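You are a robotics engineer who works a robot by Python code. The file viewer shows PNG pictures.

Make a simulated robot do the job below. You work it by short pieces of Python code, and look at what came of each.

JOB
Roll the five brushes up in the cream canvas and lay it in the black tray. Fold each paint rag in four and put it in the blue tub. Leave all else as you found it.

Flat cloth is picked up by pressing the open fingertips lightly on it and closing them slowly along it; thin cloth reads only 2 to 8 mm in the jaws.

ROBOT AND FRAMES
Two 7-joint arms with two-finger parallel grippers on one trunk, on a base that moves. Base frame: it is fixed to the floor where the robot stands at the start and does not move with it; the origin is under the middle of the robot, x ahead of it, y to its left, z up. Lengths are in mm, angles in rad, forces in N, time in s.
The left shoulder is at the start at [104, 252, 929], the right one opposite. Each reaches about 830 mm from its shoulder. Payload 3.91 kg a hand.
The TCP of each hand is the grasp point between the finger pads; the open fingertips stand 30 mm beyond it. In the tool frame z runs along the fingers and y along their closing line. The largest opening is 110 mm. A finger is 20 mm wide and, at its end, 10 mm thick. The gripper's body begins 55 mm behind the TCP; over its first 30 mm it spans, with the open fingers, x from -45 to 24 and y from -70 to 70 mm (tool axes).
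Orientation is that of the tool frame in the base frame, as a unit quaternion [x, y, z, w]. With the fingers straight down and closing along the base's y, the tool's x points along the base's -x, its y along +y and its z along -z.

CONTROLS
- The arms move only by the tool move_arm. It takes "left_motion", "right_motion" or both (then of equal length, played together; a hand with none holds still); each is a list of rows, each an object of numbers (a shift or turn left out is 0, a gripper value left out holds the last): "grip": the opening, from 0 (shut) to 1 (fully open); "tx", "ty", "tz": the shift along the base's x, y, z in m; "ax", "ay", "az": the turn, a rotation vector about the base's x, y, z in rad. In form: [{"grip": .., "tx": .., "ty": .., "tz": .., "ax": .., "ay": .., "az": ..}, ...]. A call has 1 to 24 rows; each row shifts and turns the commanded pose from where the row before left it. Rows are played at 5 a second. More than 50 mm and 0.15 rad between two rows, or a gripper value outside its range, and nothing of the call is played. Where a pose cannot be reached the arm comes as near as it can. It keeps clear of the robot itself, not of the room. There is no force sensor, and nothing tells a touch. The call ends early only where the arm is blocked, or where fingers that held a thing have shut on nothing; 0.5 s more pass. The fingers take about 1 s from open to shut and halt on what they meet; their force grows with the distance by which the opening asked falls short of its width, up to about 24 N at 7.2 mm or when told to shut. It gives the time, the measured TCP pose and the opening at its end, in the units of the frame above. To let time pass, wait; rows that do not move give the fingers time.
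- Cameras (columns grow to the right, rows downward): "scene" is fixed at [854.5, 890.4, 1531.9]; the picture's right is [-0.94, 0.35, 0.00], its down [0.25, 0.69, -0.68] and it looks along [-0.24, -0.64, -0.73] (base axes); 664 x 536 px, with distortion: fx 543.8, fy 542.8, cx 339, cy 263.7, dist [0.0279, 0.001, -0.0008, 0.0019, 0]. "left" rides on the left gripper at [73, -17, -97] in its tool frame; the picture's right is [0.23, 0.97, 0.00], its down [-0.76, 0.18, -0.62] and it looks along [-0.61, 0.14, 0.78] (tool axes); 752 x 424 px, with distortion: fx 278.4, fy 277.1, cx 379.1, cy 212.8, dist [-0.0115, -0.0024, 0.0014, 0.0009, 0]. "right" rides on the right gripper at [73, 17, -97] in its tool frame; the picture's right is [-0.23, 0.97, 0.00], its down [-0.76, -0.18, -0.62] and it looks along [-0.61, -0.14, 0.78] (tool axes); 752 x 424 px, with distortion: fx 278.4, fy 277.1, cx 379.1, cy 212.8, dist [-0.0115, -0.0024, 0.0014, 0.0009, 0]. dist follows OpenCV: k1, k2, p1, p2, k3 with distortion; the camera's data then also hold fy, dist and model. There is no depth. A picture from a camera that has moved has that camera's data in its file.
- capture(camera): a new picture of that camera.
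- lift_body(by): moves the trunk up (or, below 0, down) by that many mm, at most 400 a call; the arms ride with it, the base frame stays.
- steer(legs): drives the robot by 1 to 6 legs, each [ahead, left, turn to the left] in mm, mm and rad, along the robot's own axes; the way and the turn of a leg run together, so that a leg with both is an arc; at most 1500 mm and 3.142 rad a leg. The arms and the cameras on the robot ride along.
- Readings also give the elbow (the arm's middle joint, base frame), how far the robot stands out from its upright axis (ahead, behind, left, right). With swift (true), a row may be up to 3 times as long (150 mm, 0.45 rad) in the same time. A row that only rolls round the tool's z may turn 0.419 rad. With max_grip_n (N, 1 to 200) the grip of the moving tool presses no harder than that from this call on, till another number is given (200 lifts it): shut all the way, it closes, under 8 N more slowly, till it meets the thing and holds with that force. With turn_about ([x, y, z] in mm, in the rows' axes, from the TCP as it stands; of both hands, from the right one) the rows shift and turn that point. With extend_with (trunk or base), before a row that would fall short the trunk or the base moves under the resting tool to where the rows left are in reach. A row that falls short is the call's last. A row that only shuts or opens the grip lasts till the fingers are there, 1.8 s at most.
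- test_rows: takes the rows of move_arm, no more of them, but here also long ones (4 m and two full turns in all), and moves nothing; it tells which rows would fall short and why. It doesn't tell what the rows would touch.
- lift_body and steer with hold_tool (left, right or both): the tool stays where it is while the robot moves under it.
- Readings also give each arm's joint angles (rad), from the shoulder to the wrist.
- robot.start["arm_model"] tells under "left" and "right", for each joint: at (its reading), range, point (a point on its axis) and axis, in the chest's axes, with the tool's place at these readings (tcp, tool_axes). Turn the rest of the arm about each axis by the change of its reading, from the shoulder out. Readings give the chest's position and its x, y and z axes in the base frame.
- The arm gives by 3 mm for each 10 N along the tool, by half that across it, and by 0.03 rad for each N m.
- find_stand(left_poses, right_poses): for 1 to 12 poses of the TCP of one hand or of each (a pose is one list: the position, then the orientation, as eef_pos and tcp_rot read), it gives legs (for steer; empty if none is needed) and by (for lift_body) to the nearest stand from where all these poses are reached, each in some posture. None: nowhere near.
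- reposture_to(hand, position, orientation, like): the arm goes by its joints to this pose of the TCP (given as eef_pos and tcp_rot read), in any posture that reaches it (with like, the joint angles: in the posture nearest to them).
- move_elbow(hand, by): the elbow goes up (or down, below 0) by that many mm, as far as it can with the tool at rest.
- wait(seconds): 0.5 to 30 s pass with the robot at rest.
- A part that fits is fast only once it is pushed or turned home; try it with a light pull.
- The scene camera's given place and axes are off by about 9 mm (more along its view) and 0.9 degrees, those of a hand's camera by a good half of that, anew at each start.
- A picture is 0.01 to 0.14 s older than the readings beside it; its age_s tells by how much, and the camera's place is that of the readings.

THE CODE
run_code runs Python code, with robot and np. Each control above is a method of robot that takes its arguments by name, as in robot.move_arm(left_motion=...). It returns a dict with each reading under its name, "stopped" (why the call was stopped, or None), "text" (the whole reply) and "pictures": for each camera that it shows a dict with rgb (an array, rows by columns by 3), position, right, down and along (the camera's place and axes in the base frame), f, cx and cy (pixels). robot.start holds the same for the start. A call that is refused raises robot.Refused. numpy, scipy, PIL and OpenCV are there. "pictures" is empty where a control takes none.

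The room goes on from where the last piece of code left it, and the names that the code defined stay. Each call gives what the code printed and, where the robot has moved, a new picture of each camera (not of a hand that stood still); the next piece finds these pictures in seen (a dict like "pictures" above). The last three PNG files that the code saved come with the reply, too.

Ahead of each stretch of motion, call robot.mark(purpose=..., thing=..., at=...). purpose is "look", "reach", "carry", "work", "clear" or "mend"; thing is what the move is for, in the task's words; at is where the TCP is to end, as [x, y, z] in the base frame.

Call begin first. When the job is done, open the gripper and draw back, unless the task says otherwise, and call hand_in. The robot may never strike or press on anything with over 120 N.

Request:
begin()

```text
The code runs in /workdir/runs/start0.
time_s: 0.0
left_eef_pos: [402.8, 406.0, 936.5]
left_tcp_rot: [0.0, 1.0, -0.002, -0.003]
left_gripper_width: 110.0
left_joint angles: [2.925, 1.361, -1.662, 2.025, 1.969, -2.005, 0.747]
left_elbow: [182.8, 570.8, 986.9]
right_eef_pos: [363.6, -39.7, 965.2]
right_tcp_rot: [0.002, 1.0, -0.003, -0.001]
right_gripper_width: 110.0
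right_joint angles: [2.707, 0.339, -1.281, 1.967, -1.0, 1.785, -1.386]
right_elbow: [393.2, -334.9, 1076.0]
trunk travel left (down, up): [-189.0, 325.0]
robot x, y, heading: [1.6, -2.6, 0.001]
stands out: [460.0, 320.0, 640.0, 400.0]
chest position: [89.0, 0.0, 941.8]
chest axes: [[0.7704, 0.0, -0.6375], [0.0, 1.0, 0.0], [0.6375, 0.0, 0.7704]]
at 0 s; pictures: scene, right, left
```

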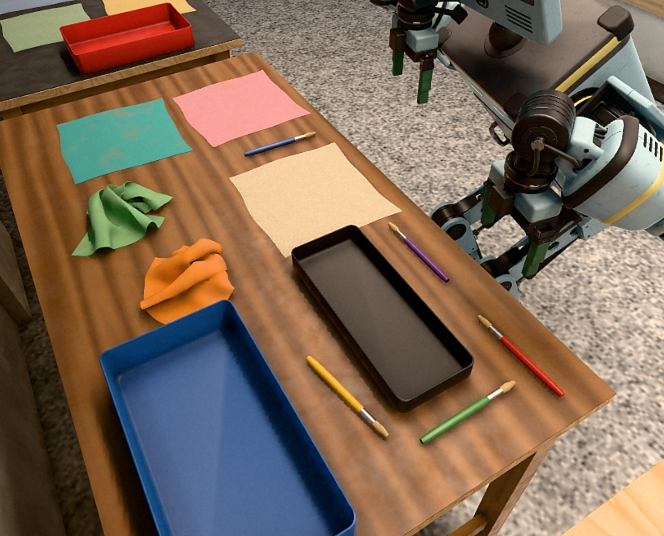

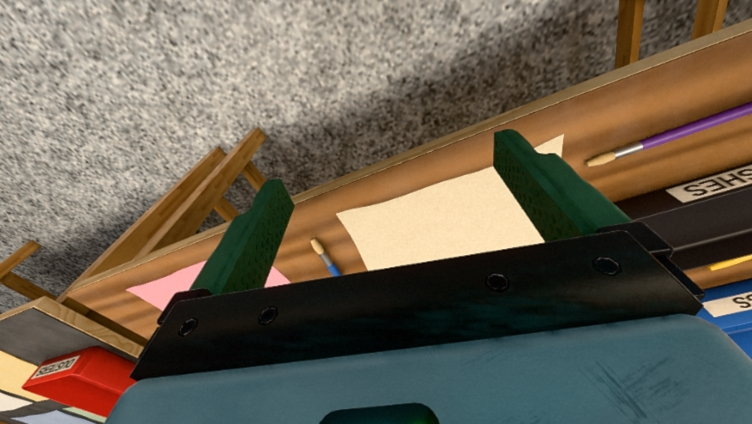

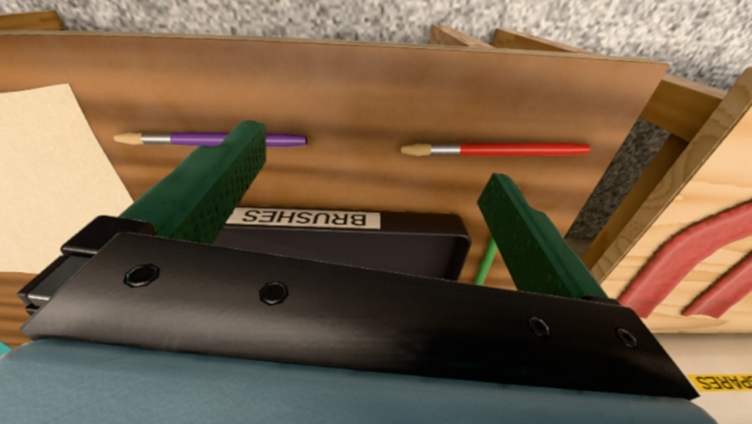

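```python
from PIL import Image
import cv2, json
print(robot.start.keys())
for k,v in robot.start['pictures'].items():
    print(k,{a:(b if a!='rgb' else b.shape) for a,b in v.items()})
print(robot.start['arm_model'])
print(robot.start['text'])
im=Image.fromarray(robot.start['pictures']['scene']['rgb'])
im.save('scene0.png')
im.crop((40,50,340,350)).resize((1200,1200),Image.LANCZOS).save('a.png')
im.crop((210,110,630,460)).resize((1260,1050),Image.LANCZOS).save('b.png')
im.resize((1328,1072),Image.LANCZOS).save('c.png')
```

```text
dict_keys(['stopped', 'text', 'time_s', 'left_eef_pos', 'left_tcp_rot', 'left_gripper_width', 'left_joint angles', 'left_elbow', 'right_eef_pos', 'right_tcp_rot', 'right_gripper_width', 'right_joint angles', 'right_elbow', 'trunk travel left (down, up)', 'robot x, y, heading', 'stands out', 'chest position', 'chest axes', 'pictures', 'arm_model'])
scene {'position': array([ 854.5,  890.4, 1531.9]), 'right': array([-0.9383,  0.3458,  0.    ]), 'down': array([ 0.2534,  0.6875, -0.6806]), 'along': array([-0.2353, -0.6386, -0.7327]), 'f': 543.8, 'cx': 339.0, 'cy': 263.7, 'fy': 542.8, 'dist': array([ 0.0279,  0.001 , -0.0008,  0.0019,  0.    ]), 'model': 'radial', 'age_s': 0.035, 'rgb': (536, 664, 3)}
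right {'position': array([ 291.2,  -21.7, 1062.7]), 'right': array([ 0.2312,  0.9728, -0.0075]), 'down': array([ 0.7615, -0.1762,  0.6238]), 'along': array([ 0.6055, -0.1499, -0.7816]), 'f': 278.4, 'cx': 379.1, 'cy': 212.8, 'fy': 277.1, 'dist': array([-0.0115, -0.0024,  0.0014,  0.0009,  0.    ]), 'model': 'radial', 'age_s': 0.029, 'rgb': (424, 752, 3)}
left {'position': array([ 329.8,  388.7, 1034. ]), 'right': array([-0.2272,  0.9738, -0.0024]), 'down': array([0.7643, 0.1798, 0.6192]), 'along': array([ 0.6034,  0.1389, -0.7853]), 'f': 278.4, 'cx': 379.1, 'cy': 212.8, 'fy': 277.1, 'dist': array([-0.0115, -0.0024,  0.0014,  0.0009,  0.    ]), 'model': 'radial', 'age_s': 0.023, 'rgb': (424, 752, 3)}
{'left': {'at': [2.92587, 1.36223, -1.66103, 2.02458, 1.96838, -2.00556, 0.7463], 'range': [[-1.15192, 2.96706], [-0.40143, 2.56563], [-2.56563, 2.56563], [0.03491, 2.51327], [-2.86234, 2.86234], [-2.00713, 2.00713], [-3.00197, 3.00197]], 'point': [[20.0, 182.0, 0.0], [20.0, 252.0, 0.0], [24.4, 349.7, 20.2], [43.6, 571.4, 95.3], [73.0, 534.7, 186.7], [124.7, 406.4, 343.2], [159.5, 406.2, 300.7]], 'axis': [[0.0, -1.0, 0.0], [-0.9768, 0.0, 0.214], [-0.0443, -0.9783, -0.2023], [0.954, 0.0187, -0.2993], [-0.2471, 0.6143, -0.7494], [-0.526, -0.7346, -0.4287], [-0.634, 0.0027, 0.7733]], 'slides': [False, False, False, False, False, False, False], 'tcp': [245.1, 405.8, 196.3], 'tool_axes': [[-0.7733, -0.0005, -0.634], [0.0013, 1.0, -0.0024], [0.634, -0.0027, -0.7733]]}, 'right': {'at': [2.70648, 0.33824, -1.28142, 1.96681, -1.00025, 1.78634, -1.38509], 'range': [[-1.15192, 2.96706], [-0.40143, 2.56563], [-2.56563, 2.56563], [0.03491, 2.51327], [-2.86234, 2.86234], [-2.00713, 2.00713], [-3.00197, 3.00197]], 'point': [[20.0, -182.0, 0.0], [20.0, -252.0, 0.0], [59.7, -285.1, 85.4], [148.6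, -335.3, 297.0], [131.7, -239.4, 330.0], [75.6, -38.5, 339.8], [110.7, -38.8, 297.4]], 'axis': [[0.0, -1.0, 0.0], [0.9069, 0.0, -0.4214], [0.3976, -0.3318, 0.8555], [-0.909, -0.2693, 0.318], [-0.2685, 0.9621, 0.0471], [-0.7591, -0.1813, -0.6252], [0.6367, -0.0069, -0.7711]], 'slides': [False, False, False, False, False, False, False], 'tcp': [196.6, -39.8, 193.3], 'tool_axes': [[-0.7711, 0.0034, -0.6367], [0.007, 1.0, -0.0031], [0.6367, -0.0069, -0.7711]]}}
time_s: 0.0
left_eef_pos: [402.8, 406.0, 936.5]
left_tcp_rot: [0.0, 1.0, -0.002, -0.003]
left_gripper_width: 110.0
left_joint angles: [2.925, 1.361, -1.662, 2.025, 1.969, -2.005, 0.747]
left_elbow: [182.8, 570.8, 986.9]
right_eef_pos: [363.6, -39.7, 965.2]
right_tcp_rot: [0.002, 1.0, -0.003, -0.001]
right_gripper_width: 110.0
right_joint angles: [2.707, 0.339, -1.281, 1.967, -1.0, 1.785, -1.386]
right_elbow: [393.2, -334.9, 1076.0]
trunk travel left (down, up): [-189.0, 325.0]
robot x, y, heading: [1.6, -2.6, 0.001]
stands out: [460.0, 320.0, 640.0, 400.0]
chest position: [89.0, 0.0, 941.8]
chest axes: [[0.7704, 0.0, -0.6375], [0.0, 1.0, 0.0], [0.6375, 0.0, 0.7704]]
at 0 s; pictures: a.png, b.png, c.png
```

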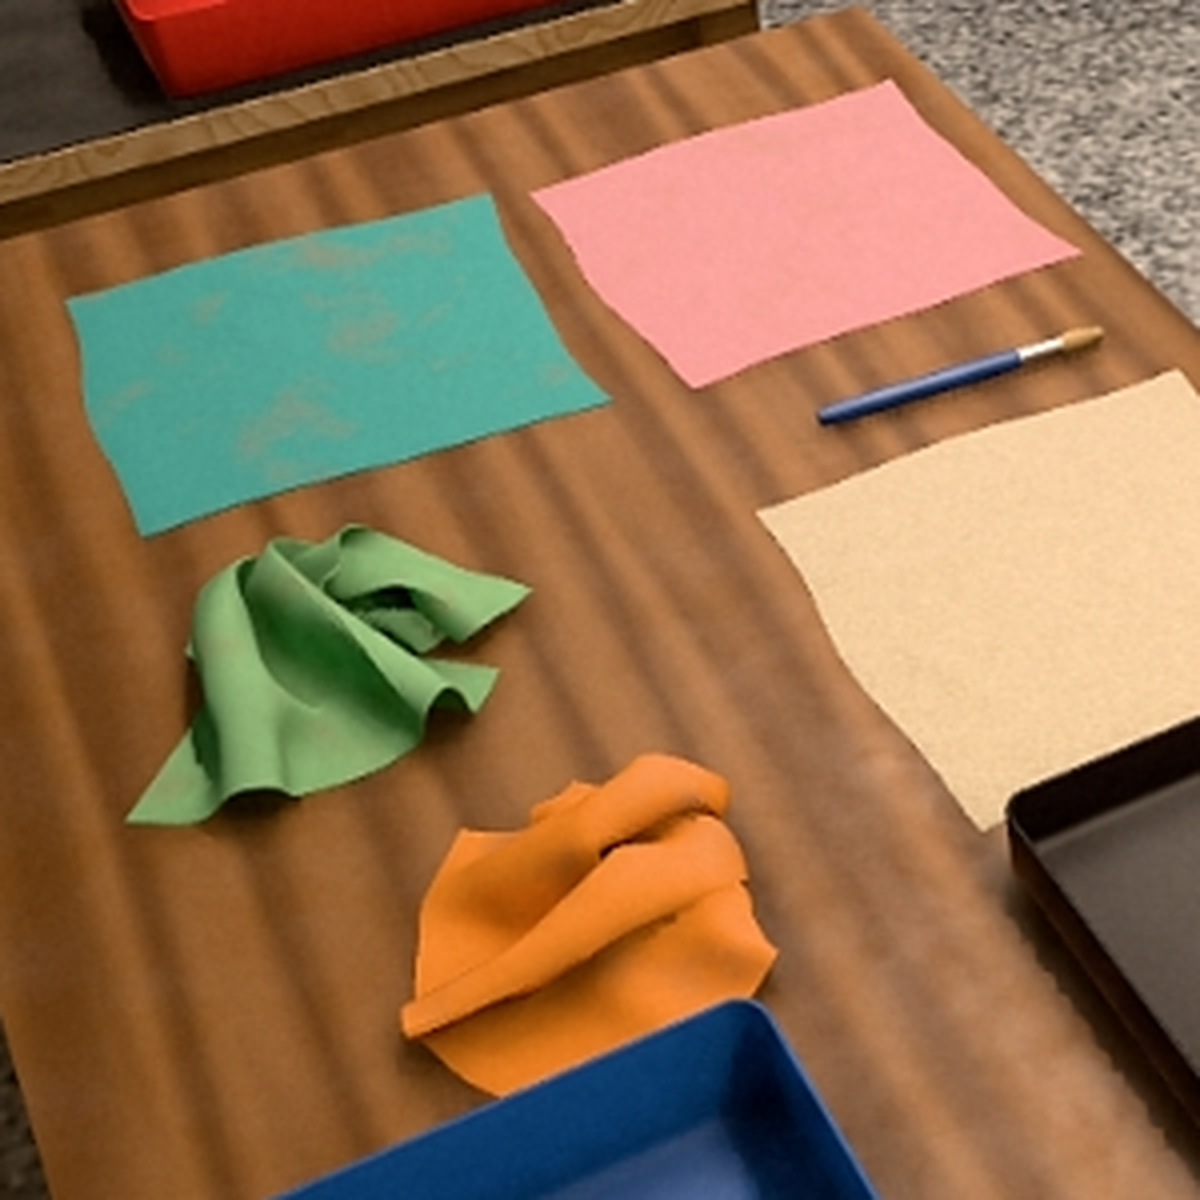

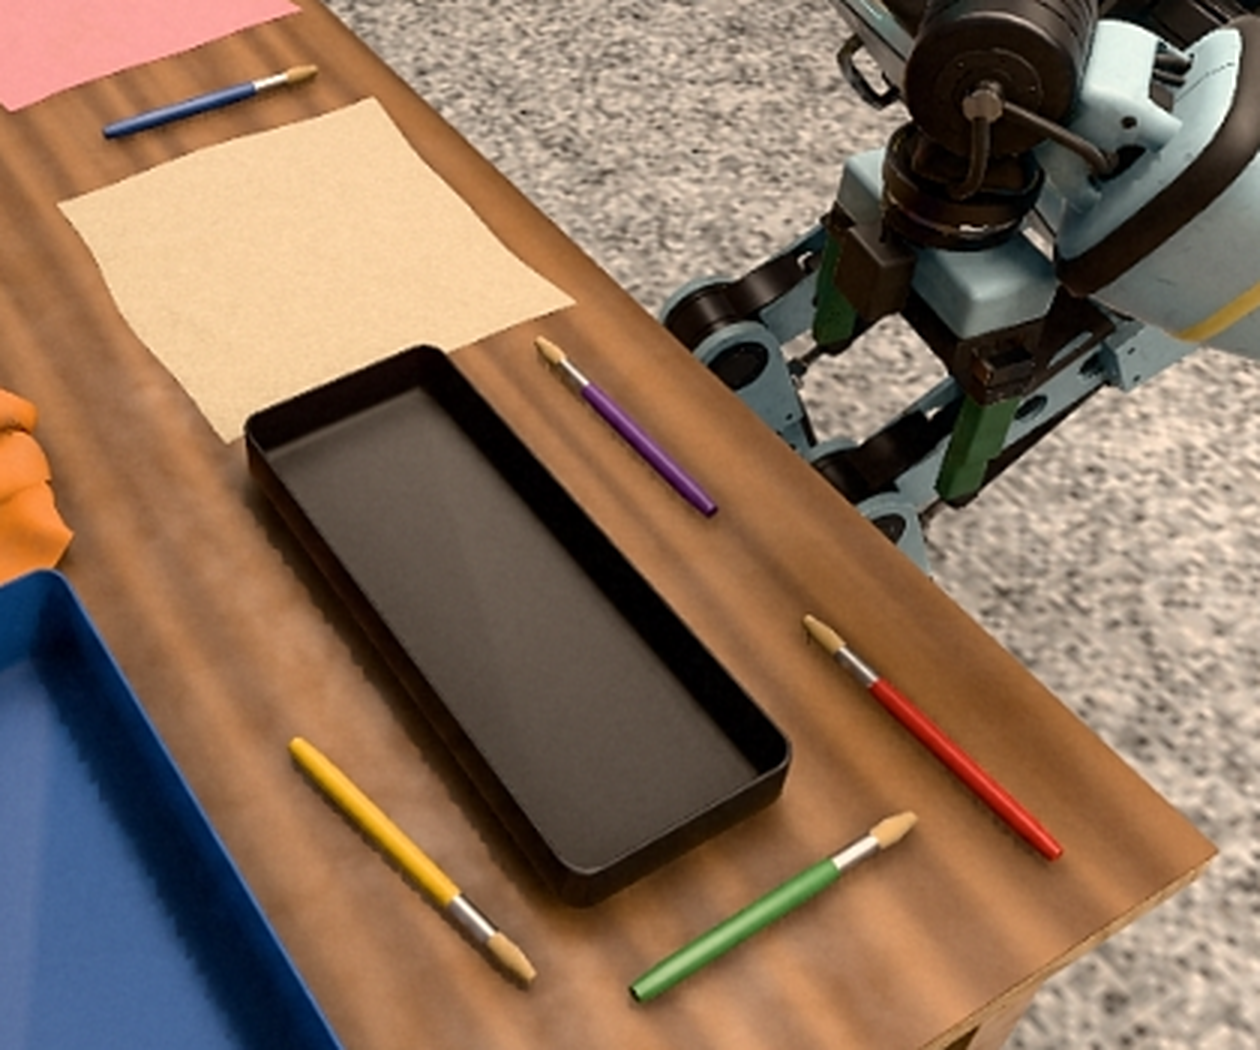

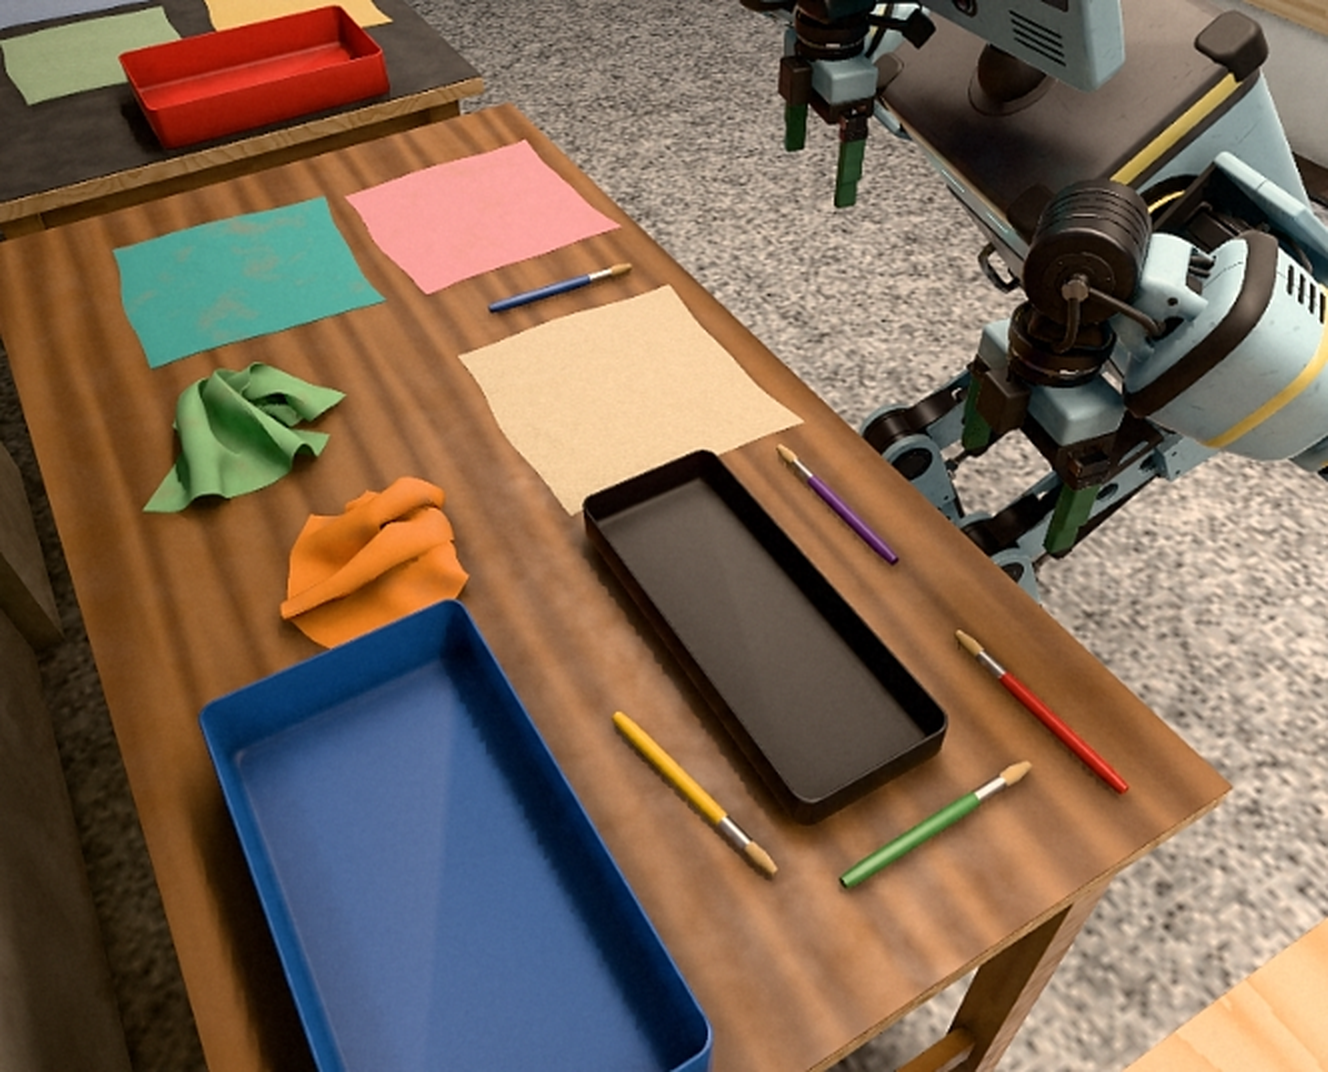

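```python
from scipy.spatial.transform import Rotation as Rot
def Kof(p): return np.array([[p['f'],0,p['cx']],[0,p['fy'],p['cy']],[0,0,1.]])
def Rof(p): return np.array([p['right'],p['down'],p['along']]).T
def ray(p,uv):
    n=cv2.undistortPoints(np.array([[uv]],float),Kof(p),np.array(p['dist'],float))[0,0]
    d=Rof(p)@np.array([n[0],n[1],1.]); return np.array(p['position'],float),d/np.linalg.norm(d)
def onz(p,uv,z):
    o,d=ray(p,uv); return o+d*(z-o[2])/d[2]
def proj(p,P):
    P=np.atleast_2d(np.array(P,float)); c=(P-p['position'])@Rof(p)
    x=c[:,0]/c[:,2];y=c[:,1]/c[:,2];k1,k2,p1,p2,k3=p['dist'];r2=x*x+y*y
    f=1+k1*r2+k2*r2*r2+k3*r2**3
    xd=x*f+2*p1*x*y+p2*(r2+2*x*x); yd=y*f+p1*(r2+2*y*y)+2*p2*x*y
    out=np.stack([p['f']*xd+p['cx'],p['fy']*yd+p['cy']],1)
    out[(c[:,2]<=0)|(r2>6)]=-1e4
    return out
def tri(*obs):
    A=np.zeros((3,3));b=np.zeros(3);rs=[]
    for p,uv in obs:
        o,d=ray(p,uv);M=np.eye(3)-np.outer(d,d);A+=M;b+=M@o;rs.append((o,M))
    X=np.linalg.solve(A,b)
    return X.round(1),[round(float(np.linalg.norm(M@(X-o))),1) for o,M in rs]
S0=robot.start['pictures']['scene'];L0=robot.start['pictures']['left'];R0=robot.start['pictures']['right']
print('table corner',tri((S0,(615.5,394.5)),(L0,(668,63))))
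print('canvas near-left',tri((S0,(402,211)),(L0,(69,84)),(R0,(563,134))))
print('canvas near-left LR',tri((L0,(69,84)),(R0,(563,134))))
print('canvas near-right',tri((S0,(334,142.5)),(R0,(336,213))))
print('red end',tri((S0,(562.5,394.5)),(L0,(590,149))))
print('red tip',tri((S0,(479,316)),(L0,(402,150))))
print('purple end',tri((S0,(447.5,280)),(L0,(306,140))))
print('purple tip',tri((S0,(389.5,223)),(L0,(114,138)),(R0,(586,163))))
print('purple tip',tri((L0,(114,138)),(R0,(586,163))))
print('pink corner',tri((S0,(263,70)),(R0,(126,290))))
Image.fromarray(L0['rgb']).resize((1504,848),Image.LANCZOS).save('a.png')
Image.fromarray(R0['rgb']).resize((1504,848),Image.LANCZOS).save('b.png')
```

```text
table corner (array([312.9, 635.7, 776.2]), [3.7, 3.7])
canvas near-left (array([444.7, 140.1, 782.3]), [5.0, 1.2, 4.6])
canvas near-left LR (array([448. , 138.1, 780.2]), [1.2, 1.2])
canvas near-right (array([ 492. , -127.6,  787.9]), [0.0, 0.0])
red end (array([394.5, 612.6, 788.1]), [2.7, 2.7])
red tip (array([436.2, 438. , 789.8]), [3.0, 3.0])
purple end (array([447.1, 348. , 790.8]), [1.9, 1.9])
purple tip (array([485.5, 168.2, 787.1]), [5.0, 2.5, 3.6])
purple tip (array([488.9, 166.2, 785.3]), [0.5, 0.5])
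pink corner (array([ 561.9, -511. ,  794.2]), [1.0, 1.0])
at 0 s; pictures: a.png, b.png
```

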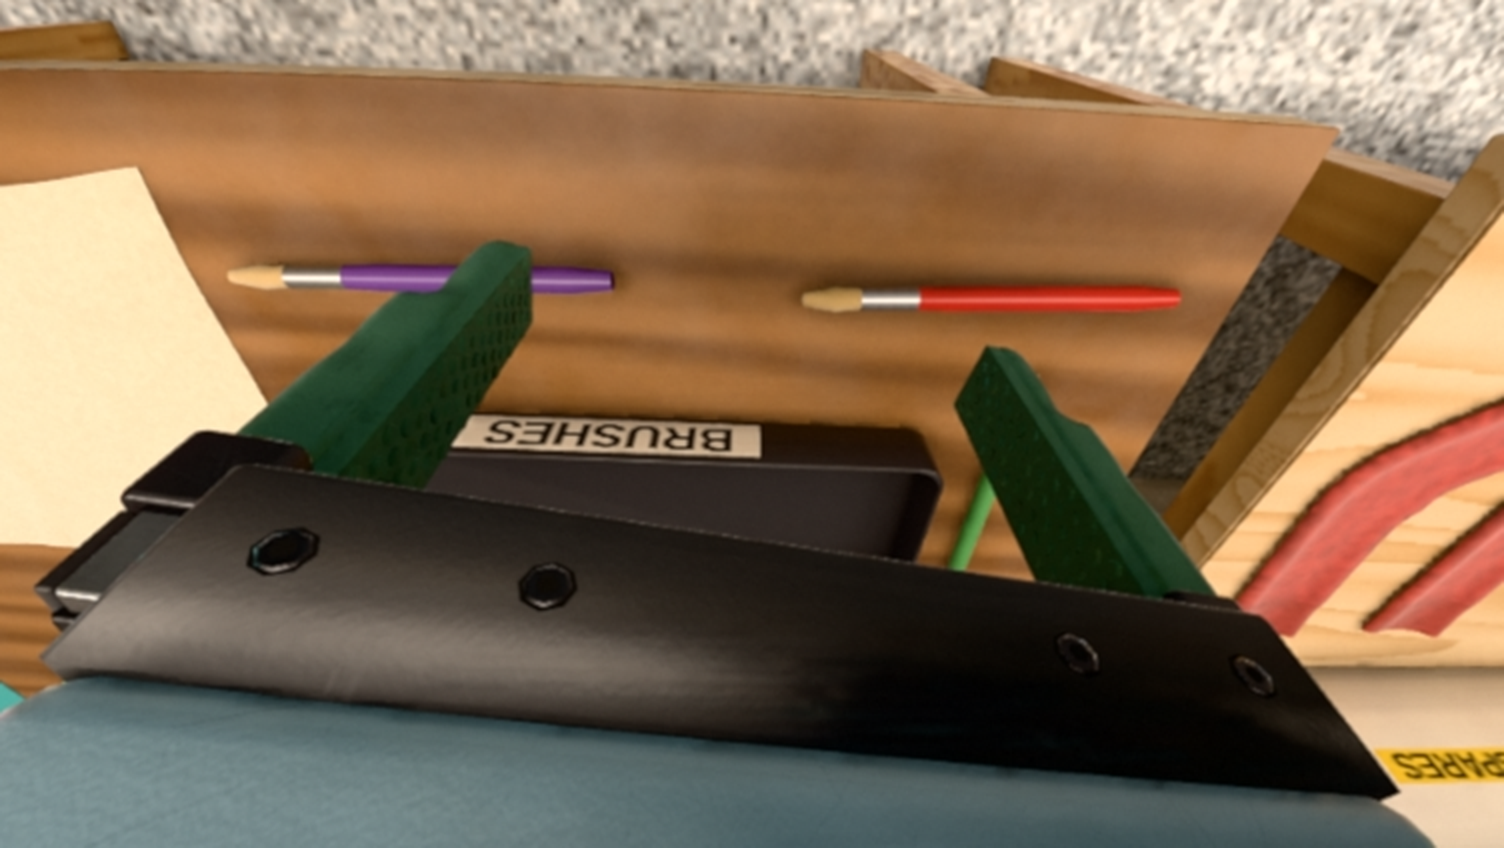

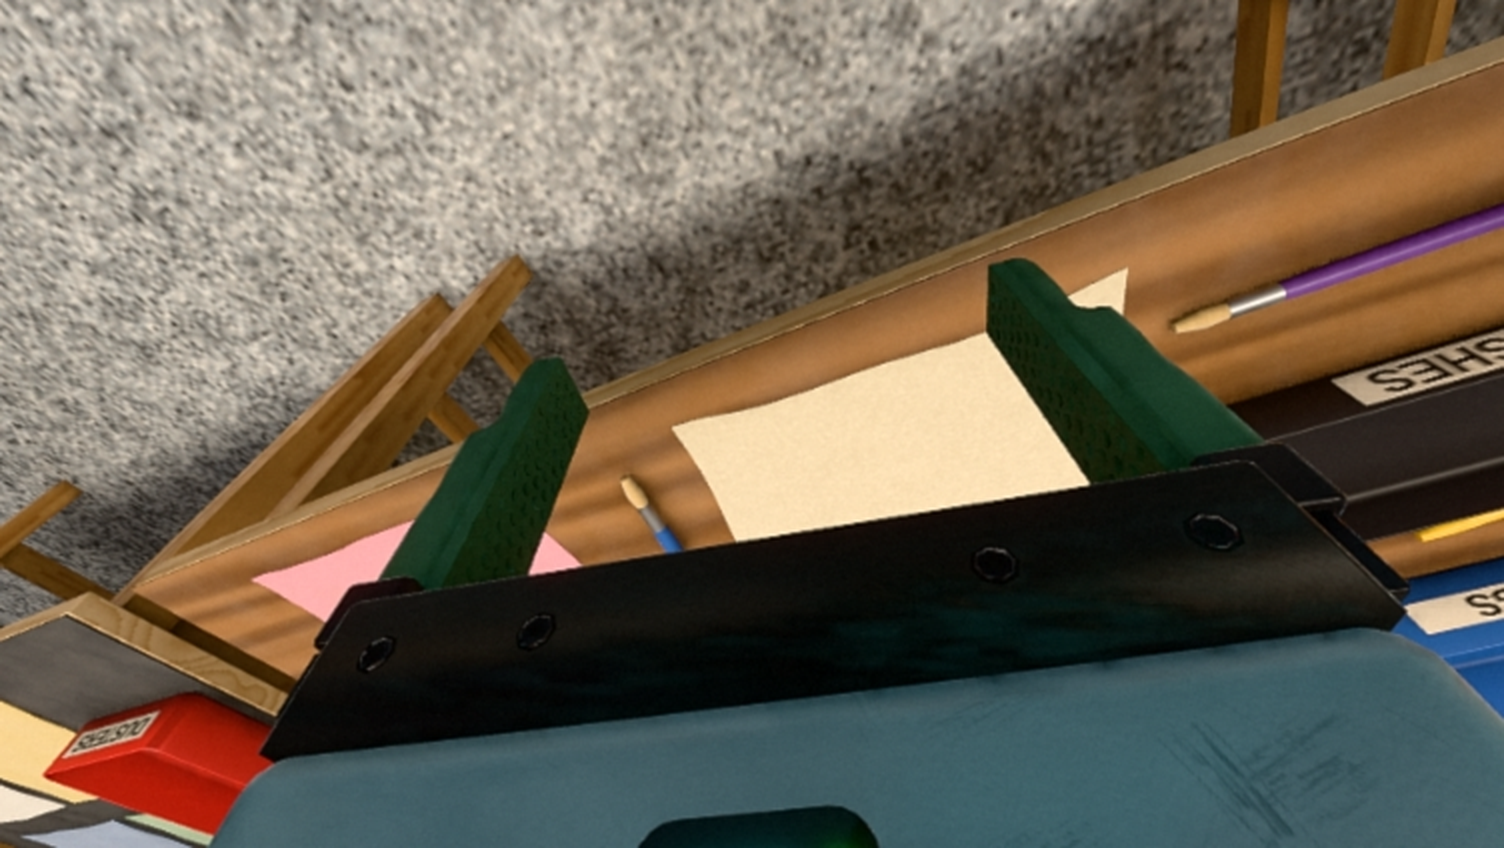

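```python
from scipy.optimize import least_squares
from PIL import ImageDraw
def ortho(p,z,x0,x1,y0,y1,s=1.0,grid=50,name=None):
    # rows: x from x1 (top) down to x0 ; cols: y from y1 (left) to y0
    xs=np.arange(x1,x0,-1/s);ys=np.arange(y1,y0,-1/s)
    X,Y=np.meshgrid(xs,ys,indexing='ij')
    uv=proj(p,np.stack([X.ravel(),Y.ravel(),np.full(X.size,z)],1)).astype(np.float32)
    o=cv2.remap(p['rgb'],uv[:,0].reshape(X.shape),uv[:,1].reshape(X.shape),cv2.INTER_CUBIC)
    im=Image.fromarray(o)
    if grid:
        d=ImageDraw.Draw(im,'RGBA')
        for x in range(int(np.ceil(x0/grid))*grid,int(x1)+1,grid):
            r=(x1-x)*s; d.line([(0,r),(im.width,r)],fill=(255,255,255,70)); d.text((2,r),str(x),fill=(255,255,0,255))
        for y in range(int(np.ceil(y0/grid))*grid,int(y1)+1,grid):
            c=(y1-y)*s; d.line([(c,0),(c,im.height)],fill=(255,255,255,70)); d.text((c+2,2),str(y),fill=(255,255,0,255))
    if name: im.save(name)
    return im
def adj(p,v):
    q=dict(p);R=Rot.from_rotvec(v[3:]).as_matrix()@Rof(p)
    q['position']=np.array(p['position'])+v[:3];q['right'],q['down'],q['along']=R.T
    return q
pts=[({'S':(615.5,394.5),'L':(668,63.5)},0),
({'S':(402,211),'L':(68,83.5),'R':(563.5,133.5)},1),
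({'S':(334,142.5),'R':(335.5,213)},1),
({'S':(562.5,394.5),'L':(590,148.5)},6),
({'S':(479,316),'L':(401,149.5)},6),
({'S':(447.5,280),'L':(306,140)},6),
({'S':(389.5,223),'L':(113.5,137.5),'R':(586,163)},6),
({'S':(263,70),'R':(125.5,289.5)},1),
({'S':(315.5,133.5),'R':(312.5,238.5)},6),
]
def res(v):
    cams={'S':adj(S0,v[0:6]),'L':adj(L0,v[6:12]),'R':adj(R0,v[12:18])};zt=v[18];r=[]
    for i,(o,h) in enumerate(pts):
        P=[v[19+2*i],v[20+2*i],zt+h]
        for k,uv in o.items(): r+=list((proj(cams[k],P)[0]-uv)/0.7)
    r+=list(v[0:3]/6)+list(v[3:6]/0.01)
    for a in (6,12): r+=list(v[a:a+3]/4)+list(v[a+3:a+6]/0.007)
    return np.array(r)
v0=np.zeros(19+2*len(pts));v0[18]=780
for i,(o,h) in enumerate(pts): v0[19+2*i:21+2*i]=onz(S0,o['S'],780)[:2]
sol=least_squares(res,v0,x_scale='jac');v=sol.x
print(v[:19].round(4),sol.cost);print(v[19:].reshape(-1,2).round(1))
print(np.sqrt(np.diag(np.linalg.inv(sol.jac.T@sol.jac)))[:19].round(3))
vS=v[:6];ZT=v[18]
Sa=adj(S0,vS)
ortho(Sa,ZT,250,1200,-700,800,1.0,50,'a.png')
```

```text
[ 4.219000e-01 -7.185000e-01 -4.929900e+00 -1.000000e-04 -1.900000e-03
  4.600000e-03  2.622500e+00  1.921900e+00 -6.029000e-01  3.300000e-03
  6.900000e-03  1.100000e-03 -2.810300e+00 -1.602600e+00  2.794000e+00
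  1.040000e-02  1.900000e-03  8.000000e-04  7.791337e+02] 14.548408880643024
[[ 317.2  634.3]
 [ 447.1  142.6]
 [ 496.2 -130.8]
 [ 397.   614. ]
 [ 440.   438.3]
 [ 451.2  348.3]
 [ 488.4  170.8]
 [ 568.1 -529.9]
 [ 528.1 -174.6]]
[5.251e+00 5.144e+00 5.246e+00 4.000e-03 6.000e-03 4.000e-03 3.123e+00
 2.972e+00 2.926e+00 4.000e-03 6.000e-03 5.000e-03 3.192e+00 3.540e+00
 3.186e+00 4.000e-03 6.000e-03 5.000e-03 3.612e+00]
at 0 s; pictures: a.png
```

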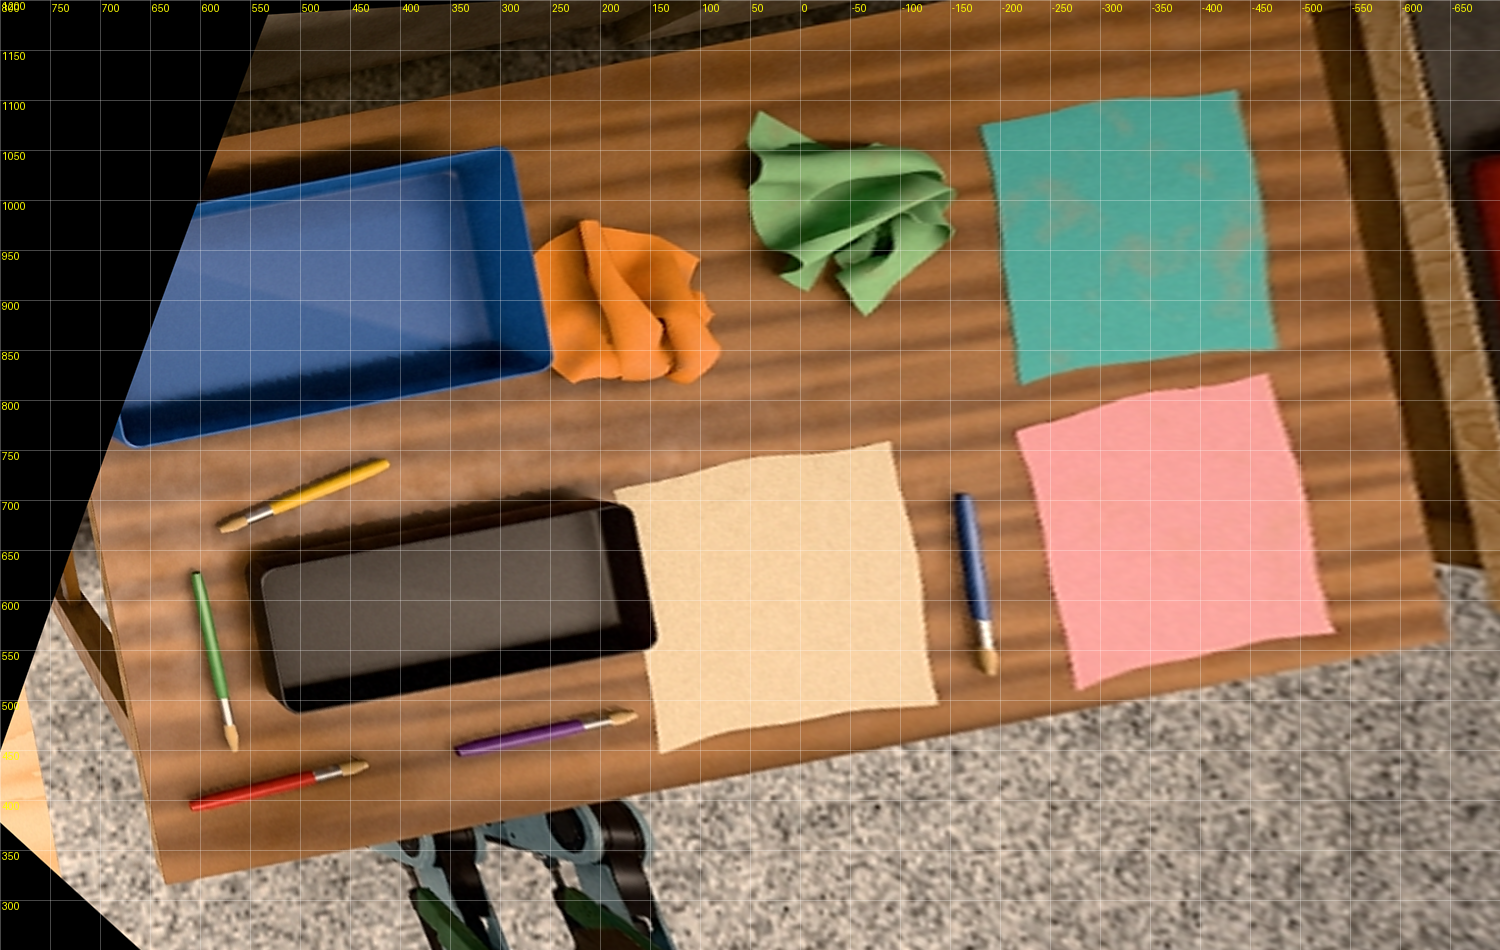

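```python
TH=np.arctan2(560-317,634+648);print(TH)
U=np.array([np.cos(TH),np.sin(TH),0]);W=np.array([-np.sin(TH),np.cos(TH),0]);Z=np.array([0,0,1.])
RT=np.array([U,W,Z]).T
def B(u,w,z): return RT@np.array([u,w,z],float)
def T(p): return RT.T@np.array(p,float)
def orthoT(p,z,u0,u1,w0,w1,s=1.0,grid=50,name=None):
    q=dict(p)
    for k in ('position','right','down','along'): q[k]=RT.T@np.array(p[k])
    return ortho(q,z,u0,u1,w0,w1,s,grid,name)
orthoT(Sa,ZT,380,1220,-780,620,1.0,50,'a.png')
def ony(p,uv,y):
    o,d=ray(p,uv); return (o+d*(y-o[1])/d[1]).round()
for uv in [(432,212),(455,228),(510,288),(497,135),(470,85)]:
    print(uv,[ony(Sa,uv,y) for y in (-100,0,100)])
im=Image.fromarray(S0['rgb']);im.crop((364,0,664,320)).resize((1200,1280),Image.LANCZOS).save('b.png')
AM=robot.start['arm_model']
def fk(h,q,full=False):
    m=AM[h];R=np.eye(3);t=np.zeros(3);P=[];A=[]
    for i in range(7):
        a=np.array(m['axis'][i]);a=a/np.linalg.norm(a);p=np.array(m['point'][i])
        P.append(R@p+t);A.append(R@a)
        Ri=Rot.from_rotvec(a*(q[i]-m['at'][i])).as_matrix()
        t=R@(p-Ri@p)+t;R=R@Ri
    pos=R@np.array(m['tcp'])+t;Rt=R@np.array(m['tool_axes']).T
    return (pos,Rt,np.array(P),np.array(A)) if full else (pos,Rt)
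st=robot.start
Cp=np.array(st['chest position']);Cr=np.array(st['chest axes']).T
for h in ('left','right'):
    p,R=fk(h,st[h+'_joint angles']);print(Cp+Cr@p,(Cr@R).round(3))
print(robot.find_stand(left_poses=[list(B(970,350,830))+[0,1,0,0]]))
print(robot.find_stand(right_poses=[list(B(1010,-620,810))+[0,1,0,0]],left_poses=[list(B(1010,-380,810))+[0,1,0,0]]))
```

```text
0.18732525545512085
(432, 212) [array([ 220., -100.,  504.]), array([284.,   0., 607.]), array([348., 100., 711.])]
(455, 228) [array([ 132., -100.,  413.]), array([205.,   0., 526.]), array([278., 100., 638.])]
(510, 288) [array([-158., -100.,   21.]), array([-56.,   0., 173.]), array([ 47., 100., 325.])]
(497, 135) [array([  65., -100.,  720.]), array([145.,   0., 802.]), array([224., 100., 883.])]
(470, 85) [array([ 175., -100.,  881.]), array([244.,   0., 947.]), array([ 313.,  100., 1012.])]
[403.05637409 405.3243717  936.33664156] [[-1.     0.    -0.006]
 [ 0.     1.    -0.002]
 [ 0.006 -0.002 -1.   ]]
[363.64240918 -39.73171024 965.67128467] [[-1.     0.003 -0.001]
 [ 0.003  1.    -0.005]
 [ 0.001 -0.005 -1.   ]]
{'stopped': None, 'text': 'legs: [[300.0, 225.0, 0.0]]\nby: 100.0', 'legs': [[300.0, 225.0, 0.0]], 'by': 100.0, 'pictures': {}}
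{'stopped': None, 'text': 'legs: None\nby: None', 'legs': None, 'by': None, 'pictures': {}}
at 0 s; pictures: scene, a.png, b.png
```

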